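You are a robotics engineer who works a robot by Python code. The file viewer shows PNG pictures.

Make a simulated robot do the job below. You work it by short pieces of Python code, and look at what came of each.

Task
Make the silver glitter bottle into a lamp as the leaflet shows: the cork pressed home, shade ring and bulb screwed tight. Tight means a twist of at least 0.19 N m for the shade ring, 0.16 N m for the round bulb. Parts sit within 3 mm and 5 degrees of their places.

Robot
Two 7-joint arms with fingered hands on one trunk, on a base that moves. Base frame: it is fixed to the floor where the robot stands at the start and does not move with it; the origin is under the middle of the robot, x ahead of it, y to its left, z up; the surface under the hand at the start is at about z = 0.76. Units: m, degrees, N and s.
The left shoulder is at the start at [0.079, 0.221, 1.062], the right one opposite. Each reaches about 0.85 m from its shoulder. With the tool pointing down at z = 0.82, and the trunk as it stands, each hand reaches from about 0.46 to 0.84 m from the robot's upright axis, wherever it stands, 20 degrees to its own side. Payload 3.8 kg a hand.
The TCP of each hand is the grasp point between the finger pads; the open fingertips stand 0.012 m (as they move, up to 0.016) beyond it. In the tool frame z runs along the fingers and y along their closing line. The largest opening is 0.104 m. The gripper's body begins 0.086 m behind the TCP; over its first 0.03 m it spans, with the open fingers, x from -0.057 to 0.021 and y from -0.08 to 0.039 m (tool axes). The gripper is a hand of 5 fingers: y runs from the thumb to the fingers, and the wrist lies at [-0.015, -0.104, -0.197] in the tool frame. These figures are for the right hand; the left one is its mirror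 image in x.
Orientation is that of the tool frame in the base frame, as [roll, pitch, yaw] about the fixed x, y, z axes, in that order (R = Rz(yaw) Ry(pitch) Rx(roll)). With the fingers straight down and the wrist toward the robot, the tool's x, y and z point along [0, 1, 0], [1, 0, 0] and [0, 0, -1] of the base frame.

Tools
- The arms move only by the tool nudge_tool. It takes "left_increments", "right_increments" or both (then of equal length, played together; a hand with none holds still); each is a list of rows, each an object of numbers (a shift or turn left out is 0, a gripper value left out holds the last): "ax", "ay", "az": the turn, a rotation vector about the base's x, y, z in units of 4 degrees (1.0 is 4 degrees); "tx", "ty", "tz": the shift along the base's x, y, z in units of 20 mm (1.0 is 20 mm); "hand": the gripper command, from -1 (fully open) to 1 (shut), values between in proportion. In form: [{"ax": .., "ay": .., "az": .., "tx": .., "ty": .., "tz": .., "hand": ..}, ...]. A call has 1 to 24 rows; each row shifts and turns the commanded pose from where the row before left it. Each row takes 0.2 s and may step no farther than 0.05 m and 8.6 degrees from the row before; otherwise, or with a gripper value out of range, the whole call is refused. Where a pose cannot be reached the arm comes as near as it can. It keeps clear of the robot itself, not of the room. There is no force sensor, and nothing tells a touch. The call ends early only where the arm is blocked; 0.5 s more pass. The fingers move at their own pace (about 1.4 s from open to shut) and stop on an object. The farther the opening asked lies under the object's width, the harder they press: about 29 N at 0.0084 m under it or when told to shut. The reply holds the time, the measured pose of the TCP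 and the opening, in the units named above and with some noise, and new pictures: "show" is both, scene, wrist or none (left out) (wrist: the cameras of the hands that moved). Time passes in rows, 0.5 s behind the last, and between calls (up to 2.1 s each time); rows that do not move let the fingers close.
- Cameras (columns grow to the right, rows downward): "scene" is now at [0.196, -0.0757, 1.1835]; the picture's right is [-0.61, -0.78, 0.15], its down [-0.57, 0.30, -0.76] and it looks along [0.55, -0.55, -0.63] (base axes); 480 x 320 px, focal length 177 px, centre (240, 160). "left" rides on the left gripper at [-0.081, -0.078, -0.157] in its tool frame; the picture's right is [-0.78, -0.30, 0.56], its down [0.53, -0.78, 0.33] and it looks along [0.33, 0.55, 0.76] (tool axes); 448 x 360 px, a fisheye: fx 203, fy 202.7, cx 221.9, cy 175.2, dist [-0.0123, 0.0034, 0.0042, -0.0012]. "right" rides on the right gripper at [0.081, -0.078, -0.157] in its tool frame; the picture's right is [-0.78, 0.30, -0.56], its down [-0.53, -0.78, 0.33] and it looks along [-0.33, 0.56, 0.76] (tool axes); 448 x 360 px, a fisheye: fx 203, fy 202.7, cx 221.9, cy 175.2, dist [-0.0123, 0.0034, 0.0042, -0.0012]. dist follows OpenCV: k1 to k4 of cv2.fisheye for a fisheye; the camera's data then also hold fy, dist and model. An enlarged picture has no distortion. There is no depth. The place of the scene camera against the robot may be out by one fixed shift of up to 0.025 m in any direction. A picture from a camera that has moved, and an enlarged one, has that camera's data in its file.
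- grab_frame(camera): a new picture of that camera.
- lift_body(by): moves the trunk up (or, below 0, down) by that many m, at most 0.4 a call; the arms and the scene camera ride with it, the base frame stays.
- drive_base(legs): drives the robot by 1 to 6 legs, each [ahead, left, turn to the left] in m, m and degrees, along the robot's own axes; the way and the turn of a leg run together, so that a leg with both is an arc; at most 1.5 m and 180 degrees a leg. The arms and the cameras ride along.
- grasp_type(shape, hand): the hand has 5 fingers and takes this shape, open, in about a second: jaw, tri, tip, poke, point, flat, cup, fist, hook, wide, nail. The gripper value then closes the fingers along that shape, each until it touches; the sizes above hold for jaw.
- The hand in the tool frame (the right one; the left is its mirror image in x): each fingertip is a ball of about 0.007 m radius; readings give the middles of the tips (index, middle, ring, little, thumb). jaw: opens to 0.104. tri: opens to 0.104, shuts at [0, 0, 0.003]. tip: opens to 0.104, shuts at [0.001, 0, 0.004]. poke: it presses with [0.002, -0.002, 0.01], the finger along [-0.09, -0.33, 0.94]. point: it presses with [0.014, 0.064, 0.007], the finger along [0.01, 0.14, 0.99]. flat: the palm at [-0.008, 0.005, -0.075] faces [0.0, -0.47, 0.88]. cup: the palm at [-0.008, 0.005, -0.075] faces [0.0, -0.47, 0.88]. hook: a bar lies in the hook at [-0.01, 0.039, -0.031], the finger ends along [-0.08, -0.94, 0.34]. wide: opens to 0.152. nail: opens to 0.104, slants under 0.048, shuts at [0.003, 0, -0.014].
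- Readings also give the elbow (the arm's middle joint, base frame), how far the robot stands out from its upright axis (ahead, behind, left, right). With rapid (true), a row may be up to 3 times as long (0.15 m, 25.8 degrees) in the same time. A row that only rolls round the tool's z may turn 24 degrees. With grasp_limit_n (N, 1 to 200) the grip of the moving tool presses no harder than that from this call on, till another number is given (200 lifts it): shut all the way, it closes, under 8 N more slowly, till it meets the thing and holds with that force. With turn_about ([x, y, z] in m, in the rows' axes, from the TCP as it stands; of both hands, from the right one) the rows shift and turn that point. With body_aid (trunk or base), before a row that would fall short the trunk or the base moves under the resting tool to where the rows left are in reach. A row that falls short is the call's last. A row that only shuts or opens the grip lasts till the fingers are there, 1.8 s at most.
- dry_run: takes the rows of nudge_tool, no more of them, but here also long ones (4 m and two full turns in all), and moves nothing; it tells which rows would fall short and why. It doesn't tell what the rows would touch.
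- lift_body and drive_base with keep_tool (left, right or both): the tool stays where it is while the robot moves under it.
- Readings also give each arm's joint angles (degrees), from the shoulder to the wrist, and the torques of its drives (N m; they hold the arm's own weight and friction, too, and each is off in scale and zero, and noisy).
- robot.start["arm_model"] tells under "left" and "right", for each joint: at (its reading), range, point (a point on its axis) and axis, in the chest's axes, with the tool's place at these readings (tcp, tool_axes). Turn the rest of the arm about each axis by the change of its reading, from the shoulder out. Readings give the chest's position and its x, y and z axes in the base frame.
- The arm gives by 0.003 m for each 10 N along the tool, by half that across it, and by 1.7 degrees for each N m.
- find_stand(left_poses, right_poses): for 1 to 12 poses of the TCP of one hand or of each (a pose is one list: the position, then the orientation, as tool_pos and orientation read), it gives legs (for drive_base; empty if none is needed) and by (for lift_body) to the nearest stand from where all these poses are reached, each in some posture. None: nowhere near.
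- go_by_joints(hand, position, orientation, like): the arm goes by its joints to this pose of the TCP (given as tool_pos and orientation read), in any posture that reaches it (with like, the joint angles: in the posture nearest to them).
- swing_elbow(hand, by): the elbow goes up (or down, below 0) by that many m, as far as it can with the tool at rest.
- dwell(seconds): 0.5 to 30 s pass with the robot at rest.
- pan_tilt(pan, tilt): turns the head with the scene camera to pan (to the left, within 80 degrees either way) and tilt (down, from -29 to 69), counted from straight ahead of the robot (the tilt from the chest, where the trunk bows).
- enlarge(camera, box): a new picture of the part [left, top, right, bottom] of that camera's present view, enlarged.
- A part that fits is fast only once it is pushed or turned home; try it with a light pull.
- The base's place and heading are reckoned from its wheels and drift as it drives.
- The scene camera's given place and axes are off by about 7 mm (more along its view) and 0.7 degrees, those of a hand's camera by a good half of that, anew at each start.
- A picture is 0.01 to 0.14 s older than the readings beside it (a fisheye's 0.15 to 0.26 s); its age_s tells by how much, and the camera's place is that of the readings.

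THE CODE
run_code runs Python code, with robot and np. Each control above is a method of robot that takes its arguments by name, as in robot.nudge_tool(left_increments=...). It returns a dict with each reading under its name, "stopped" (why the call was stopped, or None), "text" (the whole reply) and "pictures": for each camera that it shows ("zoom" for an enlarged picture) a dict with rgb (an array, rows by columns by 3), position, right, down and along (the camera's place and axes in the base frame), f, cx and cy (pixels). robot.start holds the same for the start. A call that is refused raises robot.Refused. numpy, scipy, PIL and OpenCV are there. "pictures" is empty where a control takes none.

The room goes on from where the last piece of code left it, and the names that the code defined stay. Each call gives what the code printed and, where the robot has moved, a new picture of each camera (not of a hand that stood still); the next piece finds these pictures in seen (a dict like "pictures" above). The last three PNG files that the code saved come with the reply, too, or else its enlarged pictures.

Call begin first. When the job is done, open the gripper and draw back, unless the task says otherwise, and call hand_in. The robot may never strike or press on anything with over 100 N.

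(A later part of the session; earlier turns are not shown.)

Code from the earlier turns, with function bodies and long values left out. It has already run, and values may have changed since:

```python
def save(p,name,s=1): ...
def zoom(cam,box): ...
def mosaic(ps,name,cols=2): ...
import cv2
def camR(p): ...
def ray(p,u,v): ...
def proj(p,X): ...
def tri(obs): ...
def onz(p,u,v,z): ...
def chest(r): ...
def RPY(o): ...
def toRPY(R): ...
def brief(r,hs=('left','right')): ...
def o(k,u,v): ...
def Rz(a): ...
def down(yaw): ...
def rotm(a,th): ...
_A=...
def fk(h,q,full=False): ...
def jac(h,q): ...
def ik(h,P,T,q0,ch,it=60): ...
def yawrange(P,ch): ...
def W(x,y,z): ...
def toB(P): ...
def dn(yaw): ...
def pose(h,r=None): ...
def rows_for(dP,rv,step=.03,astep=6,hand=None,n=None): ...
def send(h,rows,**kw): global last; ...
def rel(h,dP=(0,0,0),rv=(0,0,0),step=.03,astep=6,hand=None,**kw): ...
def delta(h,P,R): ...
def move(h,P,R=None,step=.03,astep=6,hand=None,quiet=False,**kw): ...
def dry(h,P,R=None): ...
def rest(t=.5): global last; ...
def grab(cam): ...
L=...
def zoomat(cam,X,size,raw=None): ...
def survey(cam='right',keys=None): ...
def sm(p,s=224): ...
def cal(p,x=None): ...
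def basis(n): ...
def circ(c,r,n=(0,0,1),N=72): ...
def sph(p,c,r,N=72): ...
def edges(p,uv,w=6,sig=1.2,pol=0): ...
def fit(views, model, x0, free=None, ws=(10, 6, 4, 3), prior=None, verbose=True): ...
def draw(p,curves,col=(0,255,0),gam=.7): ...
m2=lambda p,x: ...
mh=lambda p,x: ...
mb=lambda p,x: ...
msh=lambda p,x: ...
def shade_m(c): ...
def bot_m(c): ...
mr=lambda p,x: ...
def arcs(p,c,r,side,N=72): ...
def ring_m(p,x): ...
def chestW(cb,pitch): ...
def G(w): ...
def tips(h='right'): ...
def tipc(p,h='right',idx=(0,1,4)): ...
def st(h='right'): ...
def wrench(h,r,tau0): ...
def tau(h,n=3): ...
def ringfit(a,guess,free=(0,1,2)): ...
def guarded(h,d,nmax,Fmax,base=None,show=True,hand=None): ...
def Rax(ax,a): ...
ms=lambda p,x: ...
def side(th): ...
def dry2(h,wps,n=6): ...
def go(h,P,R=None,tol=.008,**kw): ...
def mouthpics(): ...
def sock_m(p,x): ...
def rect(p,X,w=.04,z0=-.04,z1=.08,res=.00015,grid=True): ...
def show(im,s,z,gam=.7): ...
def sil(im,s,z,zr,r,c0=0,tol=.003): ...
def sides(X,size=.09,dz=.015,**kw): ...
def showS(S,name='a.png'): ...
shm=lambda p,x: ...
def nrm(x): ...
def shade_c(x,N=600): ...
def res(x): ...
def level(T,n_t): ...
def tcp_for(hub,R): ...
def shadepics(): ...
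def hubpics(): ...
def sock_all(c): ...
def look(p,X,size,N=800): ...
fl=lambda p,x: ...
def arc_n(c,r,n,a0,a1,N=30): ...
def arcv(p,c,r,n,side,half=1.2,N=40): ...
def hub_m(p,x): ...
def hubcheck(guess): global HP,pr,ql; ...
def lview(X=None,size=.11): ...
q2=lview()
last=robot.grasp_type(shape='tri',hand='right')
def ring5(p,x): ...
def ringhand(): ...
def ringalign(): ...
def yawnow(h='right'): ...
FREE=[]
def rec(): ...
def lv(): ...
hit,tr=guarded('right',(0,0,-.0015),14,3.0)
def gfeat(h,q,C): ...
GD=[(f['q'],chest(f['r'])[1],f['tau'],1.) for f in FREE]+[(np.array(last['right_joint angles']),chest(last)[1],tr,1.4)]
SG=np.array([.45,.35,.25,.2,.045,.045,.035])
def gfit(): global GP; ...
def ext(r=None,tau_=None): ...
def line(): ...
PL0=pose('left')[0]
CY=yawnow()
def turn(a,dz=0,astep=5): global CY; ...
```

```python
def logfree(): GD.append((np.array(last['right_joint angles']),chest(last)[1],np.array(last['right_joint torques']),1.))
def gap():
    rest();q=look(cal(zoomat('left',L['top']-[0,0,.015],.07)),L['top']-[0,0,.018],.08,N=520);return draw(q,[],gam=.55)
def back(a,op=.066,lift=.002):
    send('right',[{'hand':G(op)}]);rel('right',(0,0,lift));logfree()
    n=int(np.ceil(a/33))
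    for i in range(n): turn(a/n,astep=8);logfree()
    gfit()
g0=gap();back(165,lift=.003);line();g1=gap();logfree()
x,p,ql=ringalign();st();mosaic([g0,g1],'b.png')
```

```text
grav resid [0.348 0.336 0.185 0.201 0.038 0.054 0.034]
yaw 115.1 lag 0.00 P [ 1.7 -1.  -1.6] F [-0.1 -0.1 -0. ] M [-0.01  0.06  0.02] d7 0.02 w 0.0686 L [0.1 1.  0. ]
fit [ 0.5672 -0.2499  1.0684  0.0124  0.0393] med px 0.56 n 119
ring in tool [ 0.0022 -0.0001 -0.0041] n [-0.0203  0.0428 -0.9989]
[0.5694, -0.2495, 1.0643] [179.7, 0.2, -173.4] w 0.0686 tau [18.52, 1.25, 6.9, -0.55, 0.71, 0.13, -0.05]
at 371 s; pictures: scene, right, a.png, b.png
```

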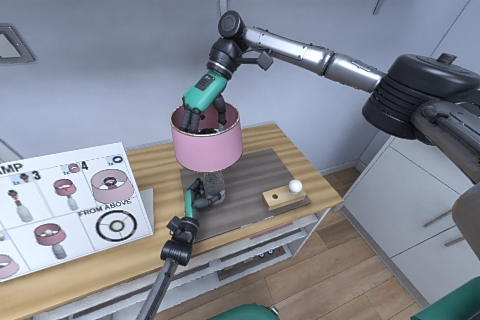

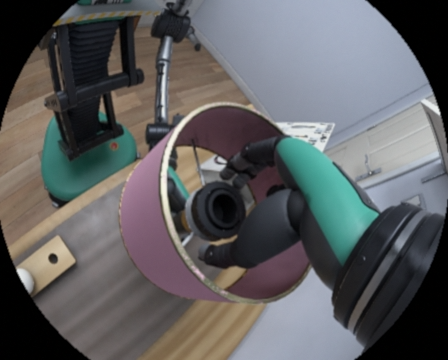

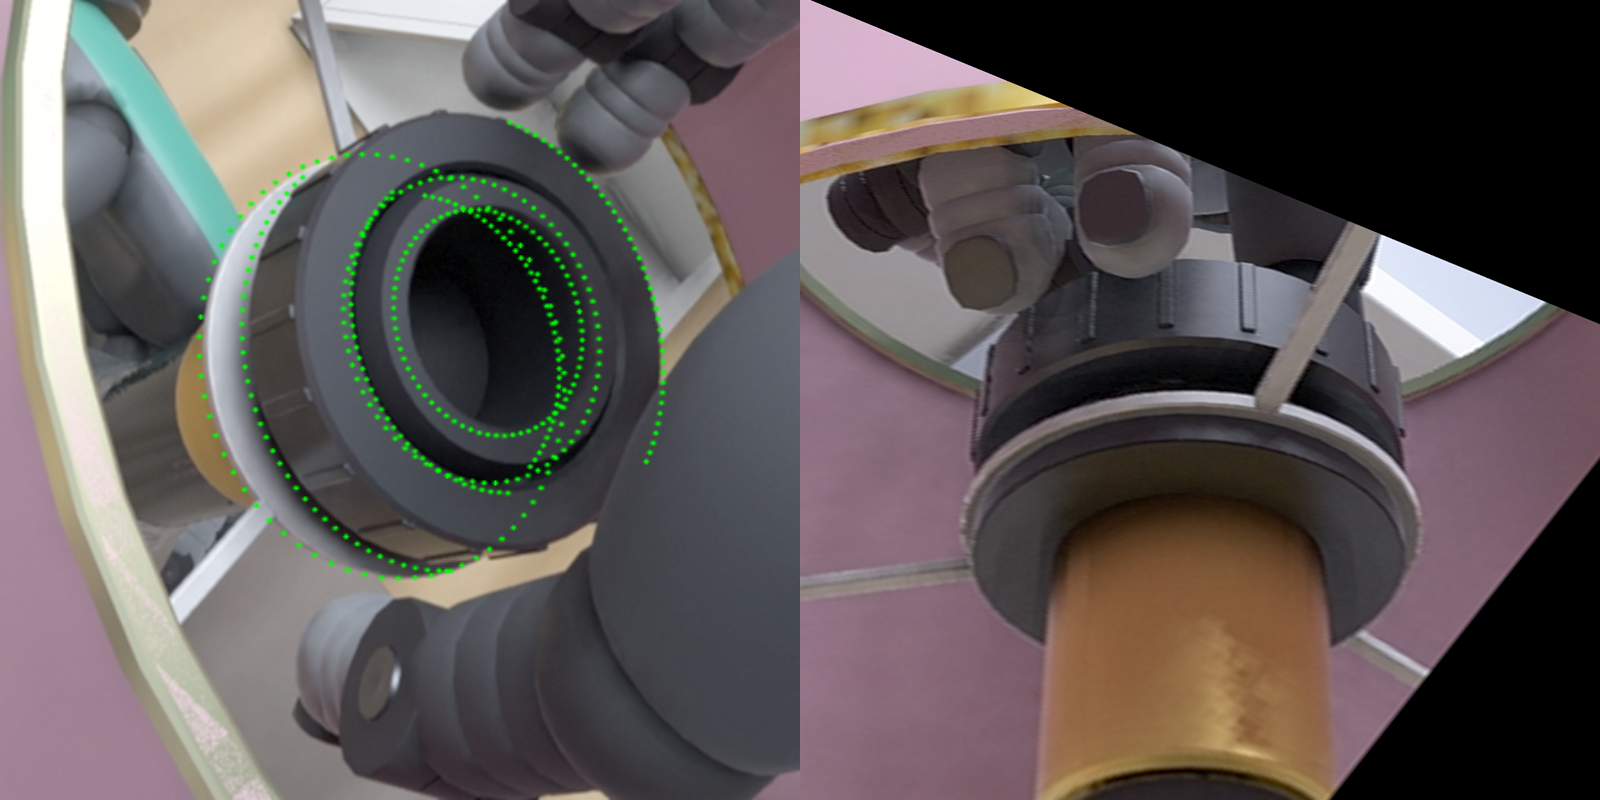

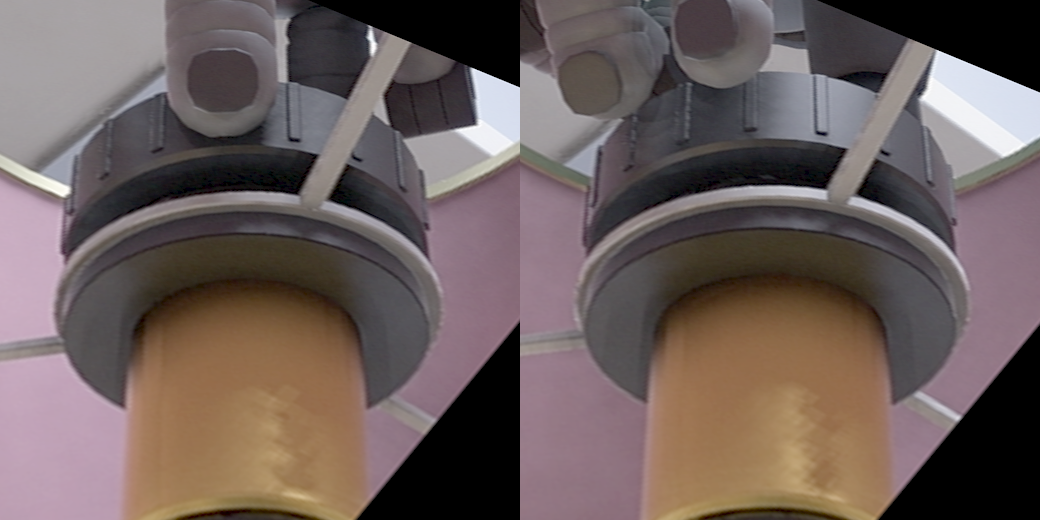

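```python
flb=lambda p,x:[(arcv(p,x[:3]-[0,0,.0335],.0273,[0,0,1],'near',1.9,60),0),(arcv(p,x[:3]-[0,0,.029],.0273,[0,0,1],'near',1.0,40),0)]
def sockxy(q=None,g=None):
    if q is None: q=look(cal(zoomat('left',L['top']-[0,0,.015],.075)),L['top']-[0,0,.018],.09,N=650)
    return fit([q],flb,L['top'] if g is None else g,free=[0,1],ws=(14,9,5,3),verbose=False),q
ref,_=sockxy(q2);now,q=sockxy();print(ref,now,(now-ref)*1000)
save(draw(q,flb(q,now)),'b.png')
def centre(z):
    now,q=sockxy();tgt=np.r_[(L['top']+now-ref)[:2],z];d,_=delta('right',tgt,None);rel('right',d*[.8,.8,1],step=.004);print('axis',((tgt-L['top'])*1000).round(1))
def stroke(n=11,a=15,pitch=.003,Fz=-1.5,lim=.17,grip=12):
    send('right',[{'hand':1}],grasp_limit_n=grip);F,M,d=line();f=F*.5
    for i in range(n):
        global CY
        dP=np.r_[-np.clip(f[:2],-2,2)*.00022,-pitch*a/360+np.clip(Fz-f[2],-2,2)*.00015]
        rel('right',dP,rv=(0,0,-a),astep=5);CY-=a;F,M,d=line();f=.4*f+.6*F
        if d[6]>lim or np.linalg.norm(F)>9: return True,(i+1)*a
    return False,n*a
centre(1.0625);g0=gap();done,ang=stroke();g1=gap();mosaic([g0,g1],'a.png');print(done,ang)
```

```text
[ 0.5684 -0.2491  1.066 ] [ 0.5685 -0.2463  1.066 ] [0.1486 2.7385 0.    ]
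axis [ 0.1  2.7 -3.5]
yaw 115.0 lag -0.10 P [-1.5  1.8 -3.8] F [-0.  -0.8 -0.2] M [-0.04 -0.04 -0.04] d7 0.01 w 0.0499 L [0.1 0.7 0.1]
yaw 100.0 lag -0.10 P [-1.5  1.8 -4.1] F [-0.5 -0.3  1.8] M [-0.03 -0.12 -0.14] d7 0.07 w 0.0465 L [0.  0.7 0. ]
yaw 85.0 lag -0.10 P [-1.3  1.  -4.1] F [-0.3 -1.1  1.3] M [-0.    0.06 -0.04] d7 0.06 w 0.0463 L [-0.4 -1.1 -1.4]
yaw 70.0 lag -0.10 P [-0.7  2.8 -5.2] F [-2.  -0.1 -0.4] M [0.07 0.01 0.07] d7 0.01 w 0.0463 L [-0.4 -0.8 -1.4]
yaw 55.0 lag -0.10 P [-0.4  2.6 -3.1] F [-1.6 -0.3  2.3] M [ 0.    0.07 -0.03] d7 0.08 w 0.0463 L [-0.5 -0.8 -1.4]
yaw 39.9 lag -0.20 P [-0.2  2.3 -3.4] F [-0.7 -0.  -0.2] M [0.09 0.07 0.08] d7 -0.00 w 0.0463 L [-0.4 -0.7 -1.5]
yaw 25.1 lag -0.00 P [-0.1  2.1 -3.6] F [-1.4  0.1 -0.9] M [0.07 0.13 0.05] d7 -0.01 w 0.0463 L [-0.4 -0.7 -1.4]
yaw 10.2 lag 0.10 P [-0.6  2.9 -3.6] F [-1.7  1.4 -0.8] M [-0.07 -0.02 -0.13] d7 0.07 w 0.0463 L [0.6 0.  0.4]
yaw -5.0 lag -0.10 P [ 0.4  4.8 -6. ] F [-1.   1.1 -0.7] M [ 0.07  0.04 -0.06] d7 0.08 w 0.0463 L [0.6 0.1 0.3]
yaw -19.9 lag -0.00 P [ 1.3  1.7 -5.3] F [-0.4 -0.  -1. ] M [ 0.11 -0.18  0.04] d7 0.08 w 0.0463 L [0.9 0.1 0.3]
yaw -34.9 lag 0.00 P [ 1.3  1.5 -5.4] F [ 0.2  0.5 -1.3] M [ 0.12 -0.04 -0.02] d7 0.09 w 0.0463 L [0.9 0.  0.3]
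yaw -49.8 lag 0.10 P [ 1.7  2.  -5.5] F [ 0.4  1.2 -0.7] M [ 0.14  0.09 -0.12] d7 0.09 w 0.0467 L [1.  0.1 0.4]
False 165
at 385 s; pictures: scene, right, b.png, a.png
```

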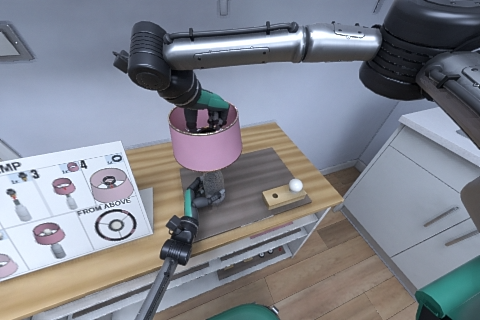

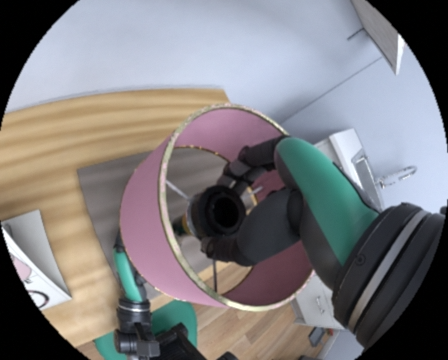

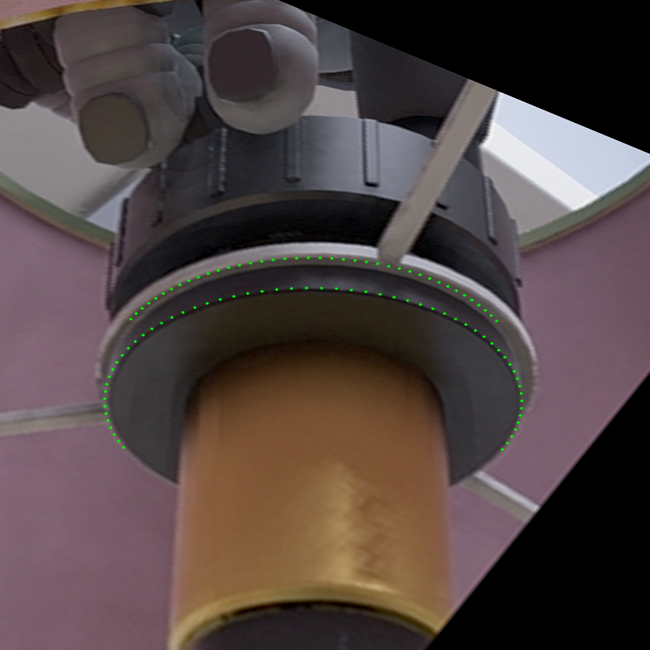

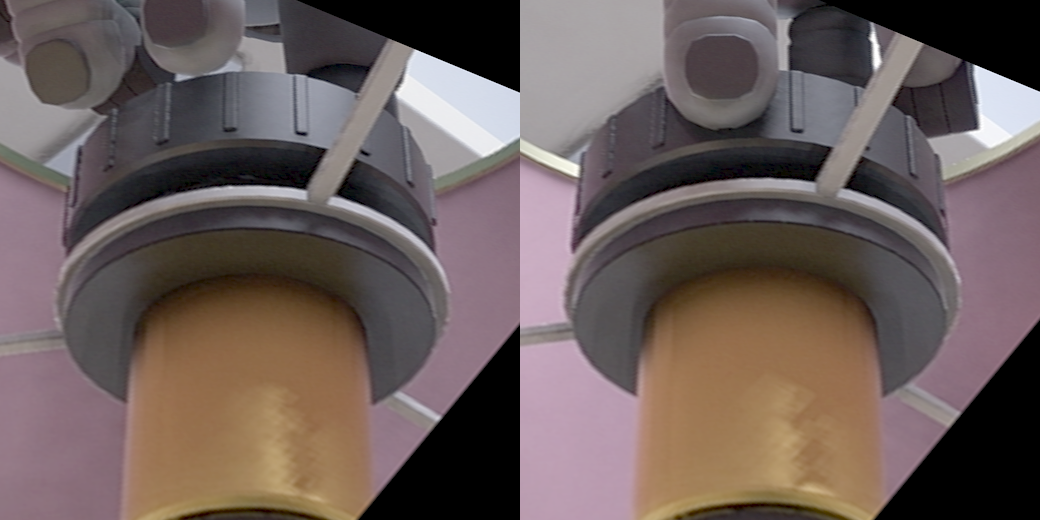

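```python
back(165,lift=.001);rest()
now,q=sockxy(g=L['top']+[0,.004,0]);print((now-ref)*1000)
def lean(name='a.png'):
    S={}
    for cam,X,sz in(('left',L['mouth']-[0,0,.05],.2),('scene',L['mouth']-[0,0,.06],.36)):
        S[cam]=rect(cal(zoomat(cam,X,sz)),L['mouth'],w=.1,z0=-.27,z1=.16,res=.0005)
    ims=[]
    for k in S:
        im,e,s_,z=S[k];im=(255*(im/255.)**.7).astype(np.uint8).copy()
        for m in(-.0765,-.034,-.015,0,.015,.034,.0765): im[::4,int(np.abs(s_-m).argmin())]=(0,255,0)
        ims.append(im)
    mosaic(ims,name)
lean();st('left');print(last['left_fingertips'])
```

```text
grav resid [0.358 0.371 0.175 0.205 0.036 0.056 0.034]
[-1.8163  5.9054  0.    ]
[0.5698, -0.2525, 0.851] [131.7, 89.8, 45.2] w 0.0591 tau [7.82, -5.73, 0.99, 6.7, 0.04, 0.74, 0.02]
[[-0.006, 0.0341, 0.0038], [0.011, 0.0356, 0.004], [0.0278, 0.0366, 0.0], [0.0431, 0.0359, -0.012], [0.0, -0.0391, 0.003]]
at 394 s; pictures: scene, right, a.png
```

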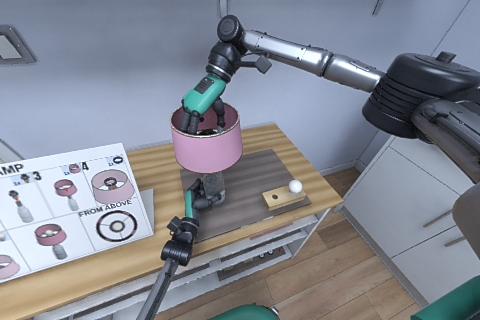

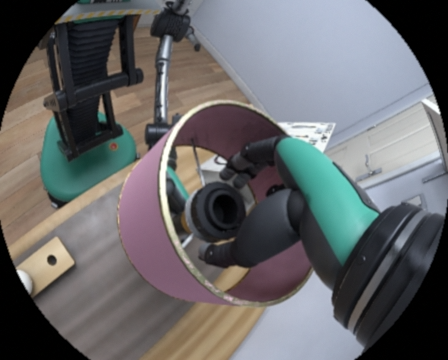

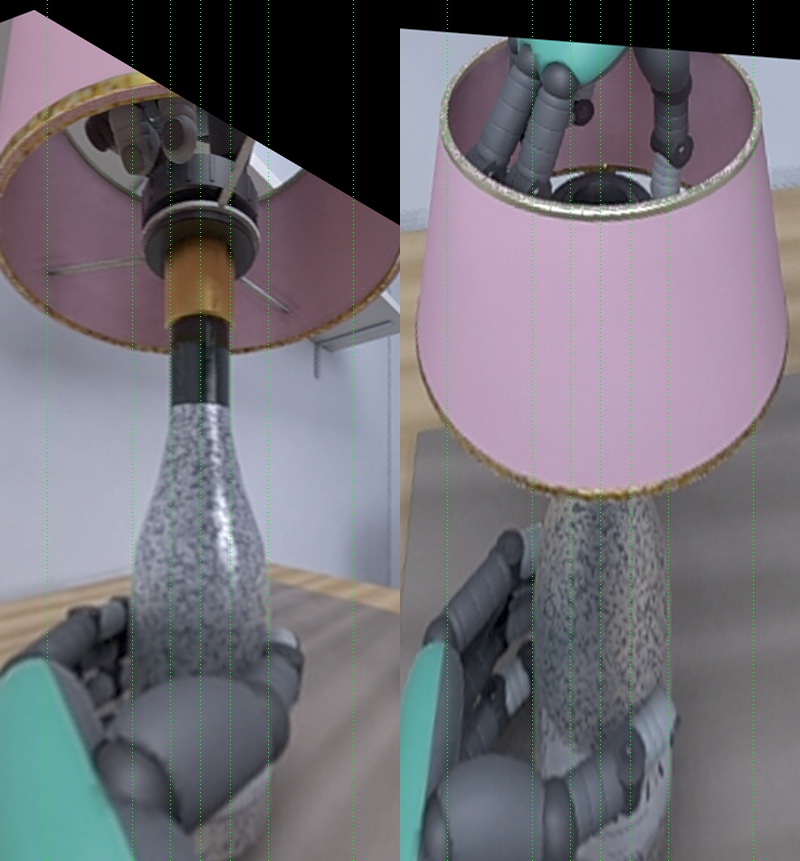

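```python
def ring_on(p,x):
    c=x[:3];n=[0,0,1]
    return [(arcv(p,c,.0279,n,'far',1.0),0),(arcv(p,c-[0,0,.0129],.0279,n,'near',1.3),0),(arcv(p,c,.0271,n,'near',1.3),0),(circ(np.r_[c[:2],x[3]],.0143),0)]
def ringpos(zg):
    rest();P,T=pose('right');p=cal(zoomat('right',P-[0,0,.004],.085))
    best=None
    x=fit([p],ring_on,np.r_[P[:2],zg,1.066],ws=(16,10,6,4,3),verbose=False)
    return x,draw(p,ring_on(p,x),gam=.55),T.T@(x[:3]-P)
x,im,rt=ringpos(1.061);print(x,rt*1000,pose('right')[0]);save(im,'a.png',1.8)
```

```text
[ 0.5679 -0.2457  1.0621  1.0663] [ 0.4702 -0.3746 -2.7207] [ 0.5683 -0.2452  1.0594]
at 395 s; pictures: scene, a.png
```

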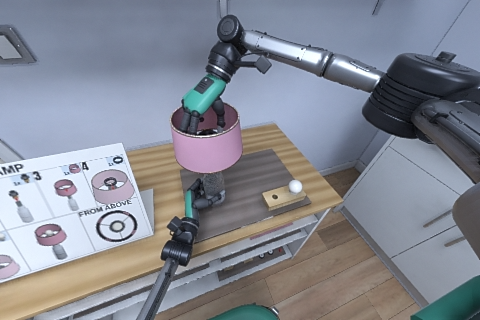

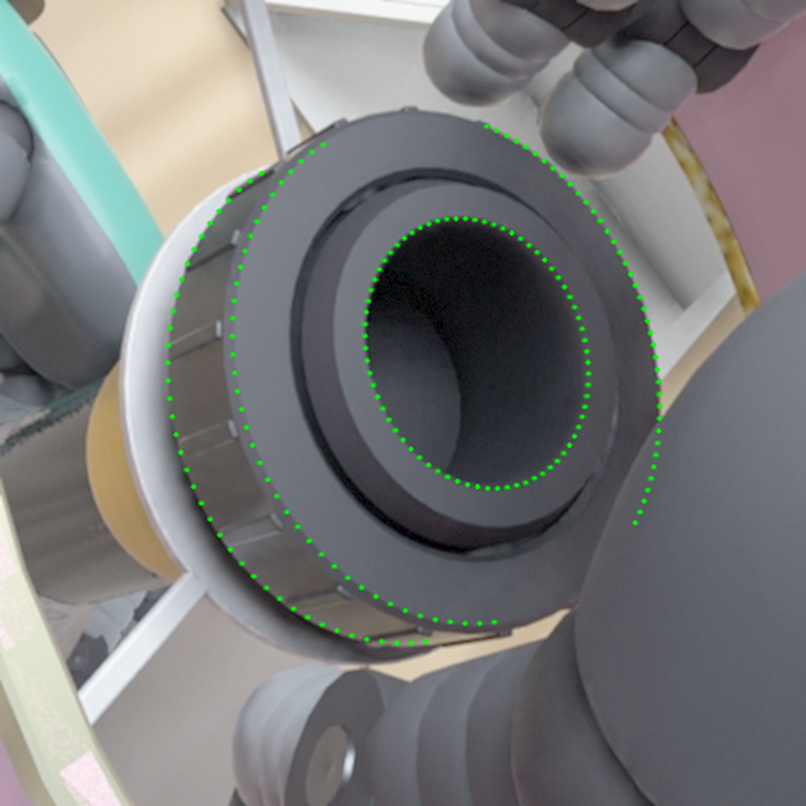

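```python
def centre2(zg,zt=0.0):
    x,im,rt=ringpos(zg);P,T=pose('right');rel('right',T@(rt-[0,0,zt]),step=.004);print('RING',x,'depth below top mm %.2f'%((x[3]-x[2])*1000),'in tool',(rt*1000).round(1));return x,im
pics=[];zg=1.062
for k in range(2):
    x,im=centre2(zg);zg=x[2]-.0014
    done,ang=stroke();pics+=[cv2.resize(im,(520,520)),gap(),cv2.resize(zoomat('scene',L['mouth'],.36)['rgb'],(520,347))];print(done,ang)
    if done:break
    back(ang,lift=.001)
mosaic(pics,'a.png',3)
```

```text
RING [ 0.5679 -0.2457  1.062   1.0662] depth below top mm 4.16 in tool [ 0.4 -0.3 -2.6]
yaw 115.0 lag -0.10 P [ 1.3  1.3 -2.7] F [ 0.  -1.4  0.5] M [ 0.06 -0.04  0.01] d7 -0.04 w 0.0465 L [-0.2 -0.2  1.1]
yaw 100.0 lag -0.10 P [ 1.2  2.8 -2.4] F [-0.5 -1.8 -0.8] M [ 0.1 -0.  -0. ] d7 -0.01 w 0.0457 L [-0.3  0.1  1. ]
yaw 85.0 lag -0.10 P [ 1.5  2.5 -2.5] F [-1.3 -0.1 -0.7] M [-0.05 -0.14 -0.1 ] d7 0.02 w 0.0457 L [-0.4  0.   1.1]
yaw 70.1 lag -0.00 P [ 1.5  2.5 -2.9] F [-1.3  0.7 -3. ] M [-0.02 -0.14 -0.17] d7 0.08 w 0.0457 L [-0.4  0.2  0.9]
yaw 54.9 lag -0.20 P [ 0.8  2.9 -3.4] F [-1.   1.2 -0.6] M [0.01 0.13 0.09] d7 0.03 w 0.0457 L [-0.2  0.4 -1.1]
yaw 40.2 lag 0.10 P [ 0.4  1.5 -3.2] F [-1.   0.9 -1.3] M [ 0.   -0.1  -0.08] d7 0.07 w 0.0456 L [-0.2  0.3 -1.1]
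yaw 25.0 lag -0.10 P [ 2.1  1.2 -3.8] F [ 1.5  0.6 -2.1] M [0.03 0.06 0.05] d7 -0.01 w 0.0458 L [-0.1  0.4 -1.1]
yaw 10.0 lag -0.10 P [ 2.   1.  -3.7] F [ 0.6  1.  -0.7] M [-0.08 -0.   -0.12] d7 0.08 w 0.0454 L [-0.1  0.5 -1.3]
yaw -4.8 lag 0.10 P [ 1.9 -0.1 -4. ] F [ 1.   0.5 -0.8] M [-0.02  0.07 -0.08] d7 0.07 w 0.0454 L [ 0.   0.6 -1.3]
yaw -20.0 lag -0.10 P [ 0.   1.8 -3.9] F [ 1.1  0.6 -3.3] M [ 0.09  0.11 -0.07] d7 0.07 w 0.0454 L [-0.1  0.7 -1.2]
yaw -35.1 lag -0.20 P [ 1.   1.6 -3.8] F [ 1.6  0.6 -2.2] M [ 0.02  0.11 -0.13] d7 0.09 w 0.0457 L [ 0.   0.7 -1.2]
yaw -49.7 lag 0.20 P [ 0.5  1.6 -4. ] F [ 1.4  0.9 -2.6] M [ 0.02  0.05 -0.08] d7 0.06 w 0.0457 L [-0.1  0.6 -1.3]
False 165
grav resid [0.358 0.37  0.165 0.203 0.043 0.056 0.033]
RING [ 0.5679 -0.2454  1.0603  1.0659] depth below top mm 5.60 in tool [2.3 1.3 1.9]
yaw 114.9 lag -0.20 P [-1.3  2.8 -6.6] F [ 0.2 -0.5  0.3] M [ 0.09 -0.05  0.01] d7 -0.05 w 0.0496 L [-0.1  0.2 -1.3]
yaw 100.0 lag -0.10 P [-1.9  3.1 -5.8] F [ 0.1  0.  -0.8] M [-0.04 -0.1  -0.13] d7 0.03 w 0.0465 L [-0.2  0.3 -1.3]
yaw 85.1 lag 0.00 P [-2.   2.8 -5.9] F [-0.2 -1.3 -0.9] M [ 0.12 -0.05  0.  ] d7 -0.04 w 0.0465 L [-0.2  0.2 -1.3]
yaw 70.2 lag 0.10 P [-1.9  3.3 -6. ] F [-0.6 -0.7 -0.5] M [ 0.05 -0.07 -0.05] d7 0.00 w 0.0465 L [-0.2  0.3 -1.3]
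yaw 55.2 lag 0.10 P [-1.9  3.6 -6.1] F [-0.6 -0.7 -1. ] M [ 0.09 -0.08 -0.03] d7 0.00 w 0.0465 L [-0.3  0.3 -1.3]
yaw 39.8 lag -0.30 P [-2.   2.2 -6.8] F [-0.7 -1.2 -2.9] M [-0.   -0.09 -0.08] d7 -0.03 w 0.0463 L [-0.3  0.3 -1.2]
yaw 25.0 lag -0.10 P [-1.5  2.7 -6.9] F [-0.8 -0.8 -1.3] M [-0.04 -0.1  -0.11] d7 0.01 w 0.0461 L [-0.2  0.2 -1.2]
yaw 10.0 lag -0.10 P [-0.4  2.8 -6.2] F [-1.  -0.7 -0.4] M [-0.02 -0.09 -0.09] d7 0.02 w 0.0461 L [-0.2  0.3 -1.3]
yaw -4.9 lag -0.00 P [-0.7  3.2 -7.7] F [-1.2 -0.6 -6.3] M [ 0.02 -0.1   0.02] d7 -0.08 w 0.0466 L [ 0.   0.4 -1.6]
yaw -19.7 lag 0.20 P [ 0.5  3.5 -6.7] F [ 0.7  0.8 -1.5] M [-0.01  0.13 -0.07] d7 0.02 w 0.0466 L [ 0.   0.6 -1.3]
yaw -35.0 lag -0.10 P [-0.6  3.7 -6.8] F [-1.   1.3 -1.1] M [-0.1  -0.09 -0.07] d7 0.03 w 0.0466 L [-0.3  0.6 -1.3]
yaw -50.0 lag -0.10 P [-0.2  3.5 -6.8] F [-0.1  0.6 -1. ] M [ 0.03  0.04 -0.09] d7 0.04 w 0.0466 L [-0.2  0.7 -1.3]
False 165
grav resid [0.361 0.367 0.173 0.204 0.046 0.059 0.033]
at 442 s; pictures: scene, a.png
```

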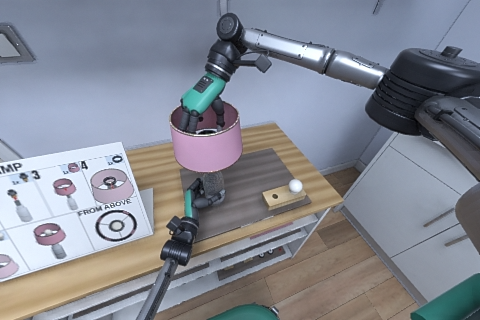

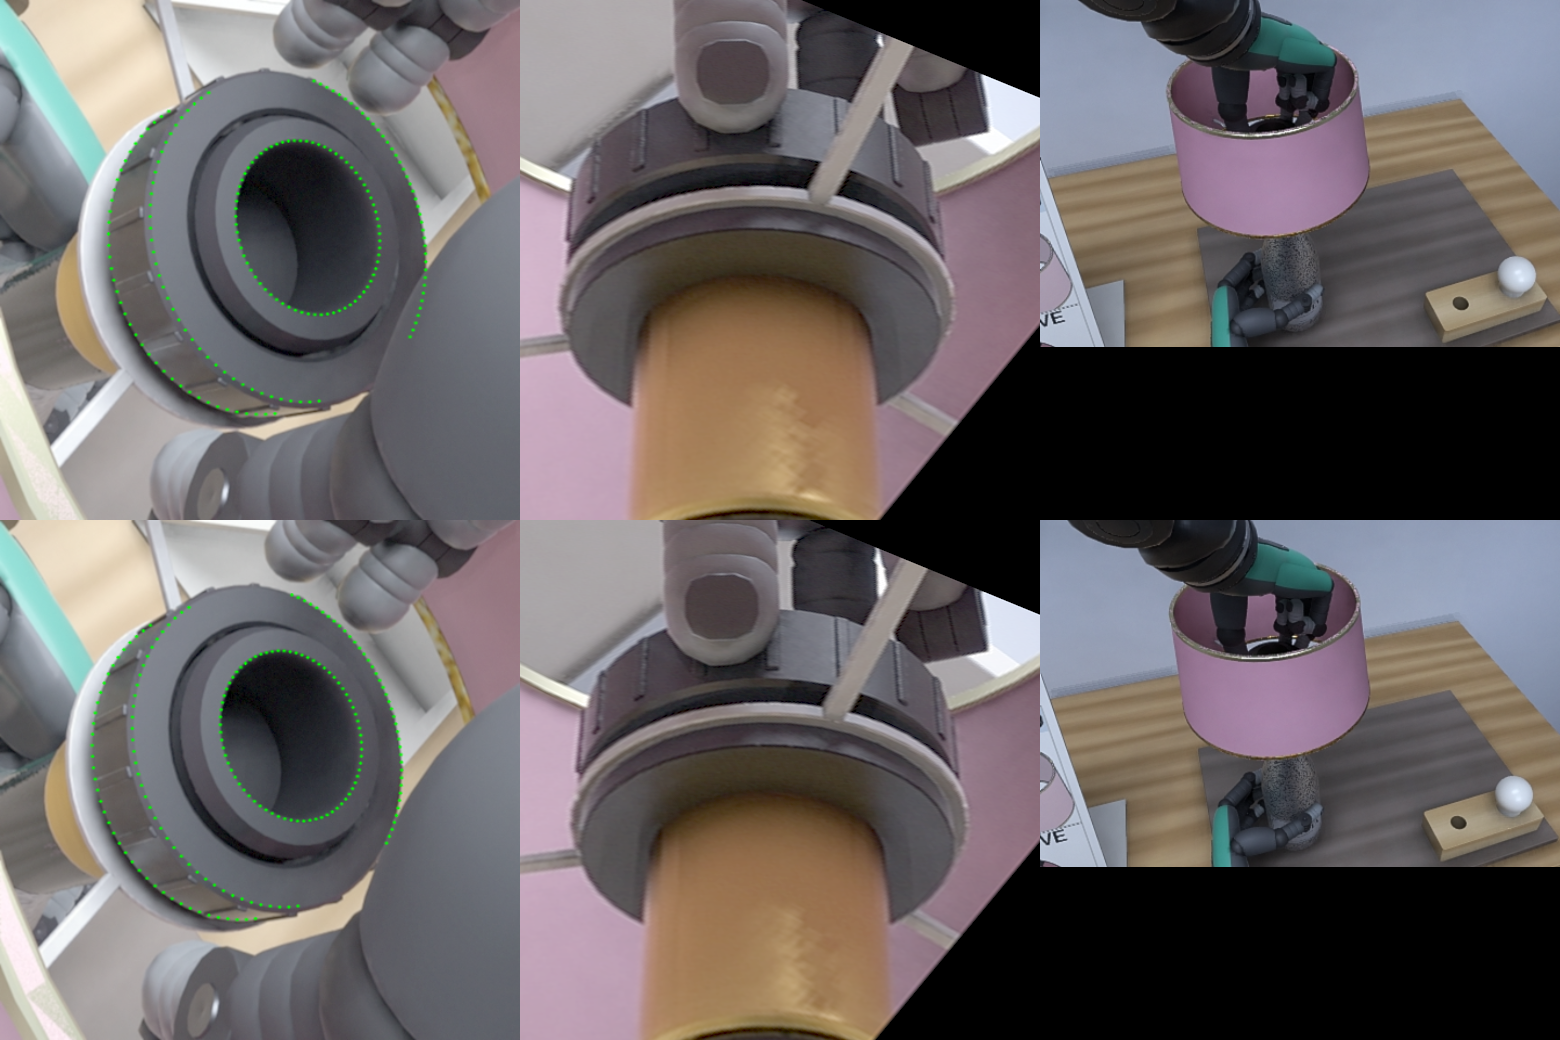

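```python
pics=[]
for k in range(2):
    x,im=centre2(zg,zt=.0003);zg=x[2]-.0014
    done,ang=stroke();pics+=[cv2.resize(im,(520,520)),gap(),cv2.resize(zoomat('scene',L['mouth'],.36)['rgb'],(520,347))];print(done,ang)
    if done:break
    back(ang,lift=.001)
mosaic(pics,'a.png',3)
```

```text
RING [ 0.5673 -0.2456  1.0589  1.0658] depth below top mm 6.92 in tool [ 0.6 -0.9 -0.2]
yaw 114.8 lag -0.30 P [-0.2  4.2 -6. ] F [-0.  -0.8 -0.2] M [0.01 0.01 0.01] d7 -0.01 w 0.0501 L [-0.1  0.3 -1.4]
yaw 100.1 lag -0.00 P [-1.   4.1 -5.5] F [-0.6 -1.8 -0.8] M [0.15 0.04 0.05] d7 -0.03 w 0.0462 L [-0.2  0.3 -1.3]
yaw 85.3 lag 0.20 P [-1.   4.1 -5.4] F [-2.2 -0.7  0. ] M [-0.01 -0.06 -0.04] d7 0.05 w 0.0458 L [-0.3  0.3 -1.3]
yaw 69.9 lag -0.20 P [ 0.1  3.5 -7.4] F [-1.3  0.3 -1.3] M [-0.12 -0.12 -0.13] d7 0.03 w 0.0458 L [-0.3  0.3 -1.4]
yaw 54.9 lag -0.20 P [ 0.6  3.4 -7.5] F [-1.2 -0.1 -0.9] M [ 0.01 -0.15 -0.08] d7 0.02 w 0.0458 L [-0.2  0.3 -1.3]
yaw 39.9 lag -0.20 P [ 0.4  3.5 -7.6] F [-1.9  0.1 -0.2] M [-0.    0.14  0.04] d7 0.00 w 0.0458 L [-0.2  0.5 -1.4]
yaw 25.0 lag -0.10 P [ 1.2  2.6 -6.3] F [-0.8  0.8 -0.5] M [-0.01 -0.01 -0.03] d7 0.03 w 0.0464 L [-0.2  0.7 -1.3]
yaw 9.9 lag -0.20 P [ 1.6  2.7 -7.4] F [-0.7  1.  -0.6] M [ 0.02 -0.14 -0.02] d7 0.06 w 0.0461 L [-0.2  0.7 -1.4]
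yaw -5.0 lag -0.10 P [ 1.8  2.9 -7.7] F [ 0.8  1.4 -1. ] M [-0.12 -0.04 -0.09] d7 0.07 w 0.0466 L [-0.4  0.4 -1.5]
yaw -20.1 lag -0.20 P [ 2.   2.7 -7.8] F [ 0.5  1.2 -0.9] M [-0.05  0.12 -0.14] d7 0.06 w 0.0466 L [-0.2  0.6 -1.3]
yaw -35.0 lag -0.10 P [ 1.3  2.3 -8.1] F [ 0.9  0.6 -3. ] M [-0.05  0.11 -0.07] d7 -0.02 w 0.0461 L [ 0.   0.4 -1. ]
yaw -49.9 lag -0.00 P [ 0.8  2.7 -8. ] F [-0.2  0.2 -1.3] M [ 0.04 -0.18  0.12] d7 -0.00 w 0.0461 L [-0.1  0.6 -0.9]
False 165
grav resid [0.358 0.355 0.165 0.199 0.044 0.058 0.033]
RING [ 0.5677 -0.2467  1.058   1.0663] depth below top mm 8.31 in tool [ 1.2 -0.6 -0.1]
yaw 115.0 lag -0.10 P [ 0.  1. -8.] F [ 0.3 -1.6  0.2] M [ 0.11 -0.    0.01] d7 -0.04 w 0.0475 L [ 0.   0.  -1.2]
yaw 100.1 lag -0.00 P [-0.3  1.5 -7.1] F [ 0.1 -1.1 -0.7] M [ 0.02 -0.07 -0.08] d7 -0.01 w 0.0473 L [ 0.   0.3 -1.2]
yaw 85.1 lag -0.00 P [-0.5  1.1 -7.1] F [-0.2 -1.1  0.6] M [-0.05 -0.1  -0.15] d7 0.03 w 0.0473 L [-0.1  0.1 -1.2]
yaw 70.1 lag -0.00 P [-1.4  2.6 -6.2] F [-0.8 -1.3 -0.6] M [-0.04 -0.15 -0.16] d7 0.02 w 0.0474 L [-0.4  0.2 -1.1]
yaw 55.1 lag -0.00 P [-1.1  2.7 -7.8] F [-0.1 -1.4 -0.7] M [0.04 0.14 0.11] d7 -0.08 w 0.0471 L [-0.2  0.2 -1.2]
yaw 40.2 lag 0.10 P [-1.1  2.7 -7.8] F [-0.6 -1.7 -0.2] M [ 0.06 -0.05 -0.01] d7 -0.04 w 0.0471 L [-0.2  0.2 -1.1]
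yaw 25.1 lag -0.00 P [-1.3  3.1 -8.1] F [-1.  -0.4 -0.9] M [-0.19 -0.01 -0.18] d7 0.00 w 0.0469 L [-0.4  0.2 -1. ]
yaw 10.2 lag 0.10 P [ 0.4  4.6 -8.1] F [-0.3 -0.3 -2.4] M [-0.01  0.16 -0.02] d7 -0.05 w 0.0471 L [-0.3  0.3 -1. ]
yaw -4.9 lag -0.00 P [ 0.6  4.7 -8.2] F [ 0.4  0.  -2.4] M [-0.01  0.08 -0.09] d7 0.03 w 0.0471 L [-0.3  0.4 -1. ]
yaw -19.9 lag -0.00 P [ 0.3  4.8 -8.4] F [-0.8 -0.1 -1.8] M [ 0.12  0.15 -0.08] d7 0.01 w 0.0471 L [-0.4  0.5 -1.2]
yaw -35.2 lag -0.30 P [ 0.5  4.6 -8.3] F [ 0.4  1.1 -2.3] M [-0.05  0.08 -0.12] d7 0.04 w 0.0467 L [-0.2  0.7 -1.3]
yaw -50.0 lag -0.10 P [ 0.1  4.2 -8.2] F [-0.   0.7 -0.8] M [-0.08  0.07 -0.06] d7 -0.02 w 0.0469 L [-0.2  0.6 -1.3]
False 165
grav resid [0.355 0.357 0.167 0.206 0.044 0.057 0.032]
at 488 s; pictures: scene, a.png
```

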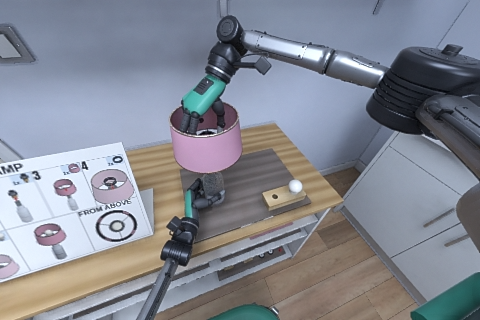

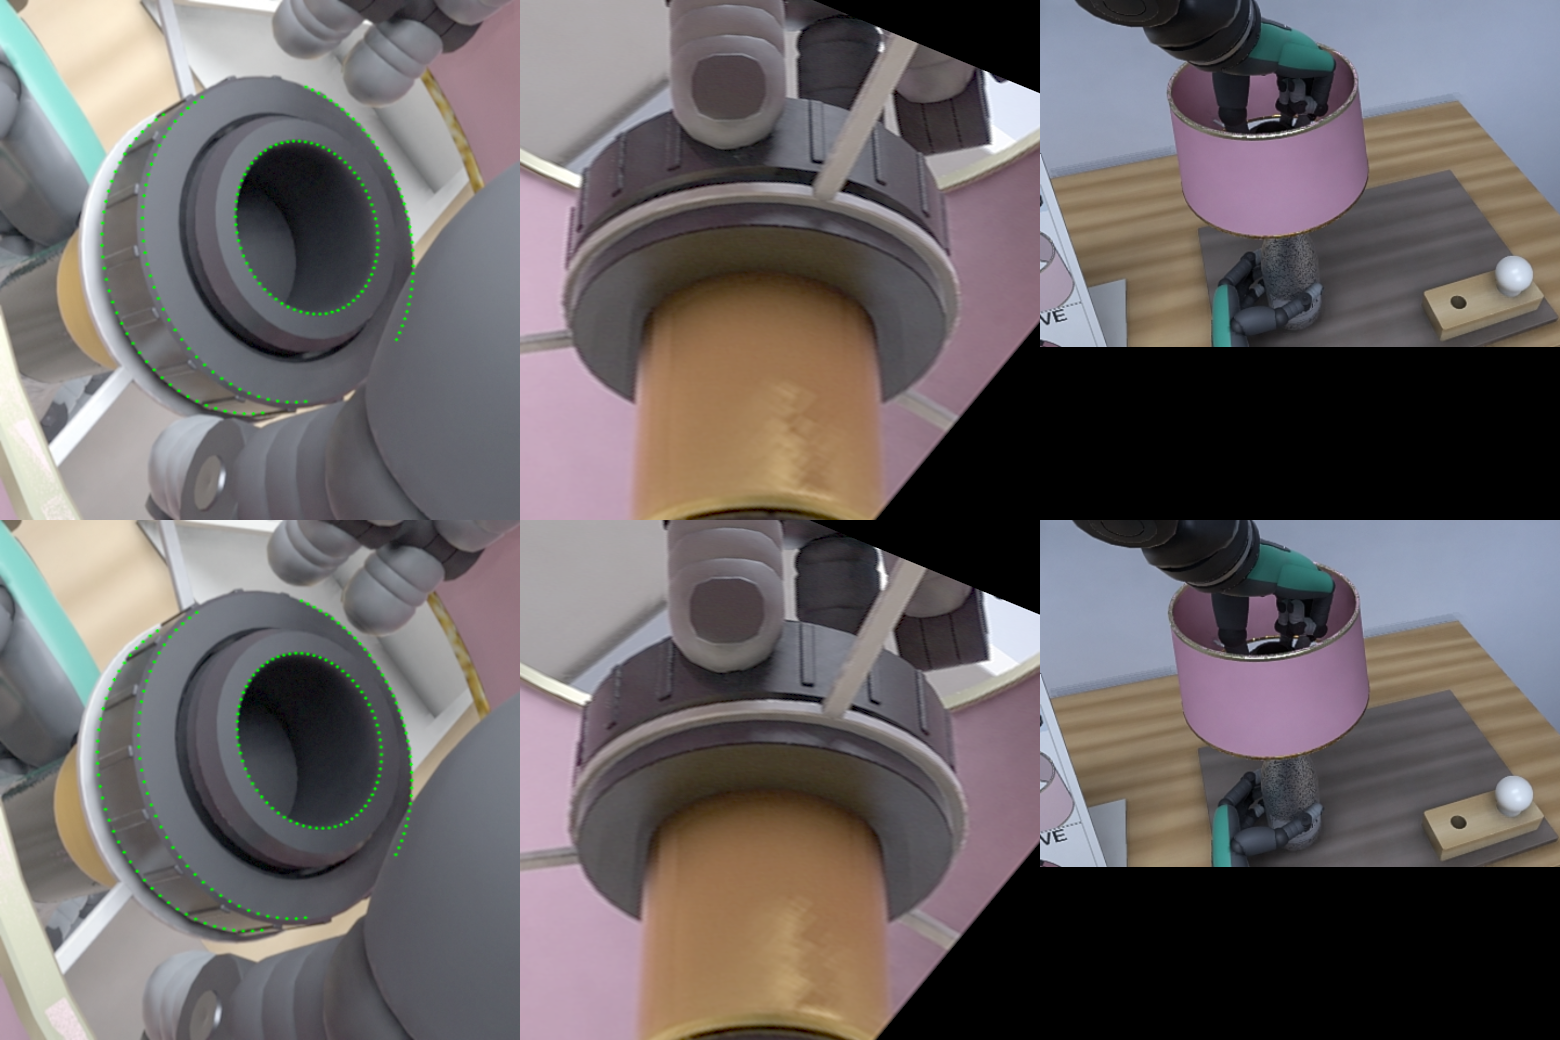

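```python
pics=[]
for k in range(2):
    x,im=centre2(zg,zt=.0005);zg=x[2]-.0014
    done,ang=stroke(n=16,a=10,lim=.14);pics+=[cv2.resize(im,(520,520)),gap(),cv2.resize(zoomat('scene',L['mouth'],.36)['rgb'],(520,347))];print(done,ang)
    if done:break
    back(ang,lift=.001)
mosaic(pics,'a.png',3)
```

```text
RING [ 0.5676 -0.2439  1.0567  1.0664] depth below top mm 9.72 in tool [-0.3  1.1  0.9]
yaw 114.9 lag -0.20 P [-0.1  3.8 -8.8] F [ 0.4  1.  -0.5] M [-0.01  0.06  0.07] d7 -0.03 w 0.0489 L [-0.1  0.4 -1.2]
yaw 105.2 lag 0.10 P [-0.2  4.3 -8.8] F [-0.7  0.4 -1. ] M [ 0.05 -0.09 -0.09] d7 0.04 w 0.0467 L [-0.2  0.5 -1.3]
yaw 95.4 lag 0.30 P [ 0.   4.  -8.9] F [-0.5  0.4 -0.9] M [-0.07 -0.08 -0.08] d7 0.02 w 0.0467 L [-0.2  0.4 -1.2]
yaw 85.2 lag 0.10 P [ 0.   4.1 -9. ] F [-1.1  0.1 -0.7] M [ 0.05 -0.09 -0.03] d7 0.01 w 0.0467 L [-0.3  0.5 -1.3]
yaw 75.0 lag -0.10 P [ 0.3  4.  -9.1] F [-0.7  1.6 -1.4] M [-0.09 -0.12 -0.14] d7 0.07 w 0.0467 L [-0.2  0.5 -1.4]
yaw 64.9 lag -0.20 P [ 0.9  3.5 -9.3] F [-0.3  0.4 -0.5] M [-0.01 -0.04 -0.05] d7 0.03 w 0.0471 L [-0.2  0.7 -1.2]
yaw 55.2 lag 0.10 P [  2.8   3.8 -10. ] F [ 1.4  1.1 -1.3] M [0.   0.04 0.03] d7 0.00 w 0.0471 L [ 0.   0.5 -1.1]
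yaw 45.2 lag 0.10 P [  2.7   3.7 -10.1] F [ 0.6  1.  -0.5] M [-0.09 -0.02 -0.08] d7 0.04 w 0.0476 L [ 0.   0.5 -1.2]
yaw 34.9 lag -0.20 P [  2.5   3.9 -10.2] F [ 0.5  1.  -0.9] M [-0.09 -0.01 -0.1 ] d7 0.06 w 0.0476 L [-0.1  0.6 -1.1]
yaw 24.9 lag -0.20 P [-0.2  4.  -9.2] F [ 0.1  0.9 -0.2] M [ 0.    0.17 -0.04] d7 0.07 w 0.0476 L [-0.3  0.6 -1.3]
yaw 15.0 lag -0.10 P [-0.3  3.6 -9.3] F [-0.2  0.7 -0.3] M [-0.08 -0.03 -0.12] d7 0.07 w 0.0475 L [-0.3  0.6 -1.2]
yaw 5.2 lag 0.10 P [ -0.7   3.9 -10.3] F [1.  0.3 0. ] M [-0.04  0.14 -0.09] d7 0.05 w 0.0475 L [-0.1  0.5 -1.2]
yaw -5.2 lag -0.30 P [ -1.2   3.9 -10.6] F [ 1.   0.5 -1.9] M [-0.02  0.17 -0.04] d7 -0.01 w 0.0474 L [-0.1  0.5 -1.2]
yaw -15.0 lag -0.10 P [-0.7  3.5 -9.5] F [ 0.5 -0.2 -0.6] M [-0.04  0.09 -0.11] d7 0.03 w 0.0474 L [-0.4  0.5 -1.2]
yaw -24.5 lag 0.40 P [-0.3  3.4 -9.6] F [ 0.8 -0.7 -1.8] M [ 0.01  0.15 -0.23] d7 0.11 w 0.0474 L [-0.2  0.4 -1.2]
yaw -34.9 lag -0.00 P [-0.8  3.6 -9.9] F [ 0.6  0.1 -2.6] M [-0.05  0.12 -0.27] d7 0.13 w 0.0475 L [-0.3  0.4 -1.2]
yaw -45.0 lag -0.10 P [ -0.8   3.5 -11.2] F [ 0.2 -0.4 -3. ] M [ 0.05 -0.19 -0.08] d7 0.17 w 0.0475 L [-0.3  0.4 -1.2]
True 160
at 504 s; pictures: scene, right, a.png
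```

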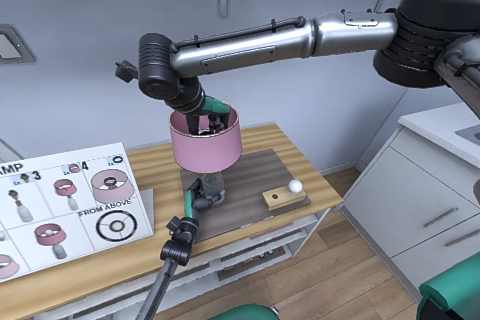

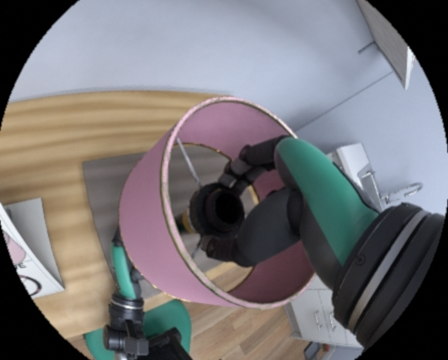

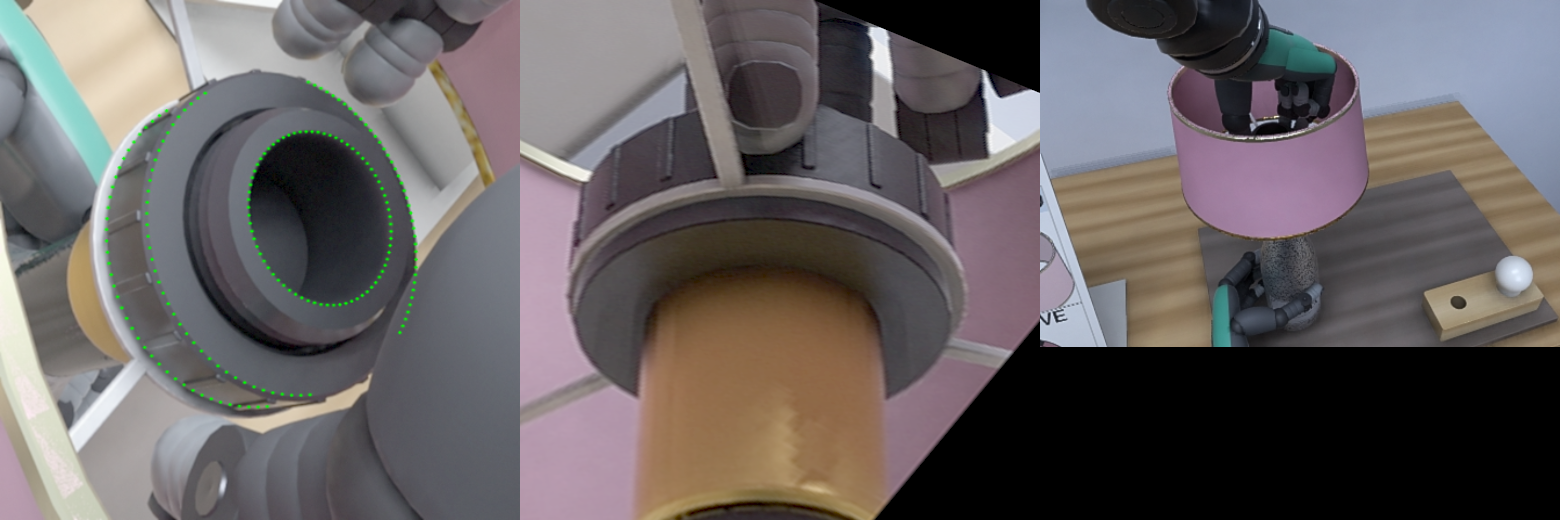

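```python
print([np.round(ext()[2][6],2) for i in range(1)])
def avg(n=5):
    a=[]
    for i in range(n): rest();a.append(last['right_joint torques'])
    return np.mean(a,0)
F,M,d=ext(tau_=avg());print(F.round(1),M.round(2),d.round(2))
send('right',[{'hand':G(.066)}]);F,M,d=ext(tau_=avg());print('open',F.round(1),M.round(2),d.round(2))
rel('right',(0,0,.004));back(145,lift=0)
x,im,rt=ringpos(1.0555);print(x,(x[3]-x[2])*1000,rt*1000)
def refpics():
    rest()
    a=look(cal(zoomat('left',L['top']-[0,0,.03],.10)),L['top']-[0,0,.035],.12,N=640)
    b=look(cal(zoomat('left',L['mouth']-[0,0,.09],.12)),L['mouth']-[0,0,.09],.13,N=640)
    c_=look(cal(zoomat('scene',L['mouth']-[0,0,.17],.13)),L['mouth']-[0,0,.17],.13,N=640)
    return [draw(k,[],gam=.6) for k in(a,b,c_)]
R0=refpics();mosaic(R0,'a.png',3);save(im,'b.png',1.5)
```

```text
[np.float64(0.13)]
[ 0.4  0.1 -2.8] [-0.02  0.03 -0.14] [-0.99 -0.19 -1.    0.02  0.26  0.09  0.08]
open [-0.   0.1  0.1] [0.01 0.   0.01] [ 0.43 -0.09 -0.07  0.03  0.01  0.02 -0.01]
grav resid [0.343 0.355 0.168 0.196 0.045 0.059 0.032]
[ 0.5683 -0.2447  1.0553  1.066 ] 10.73527357333548 [-0.5997  0.8949  4.1456]
at 519 s; pictures: scene, right, a.png, b.png
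```

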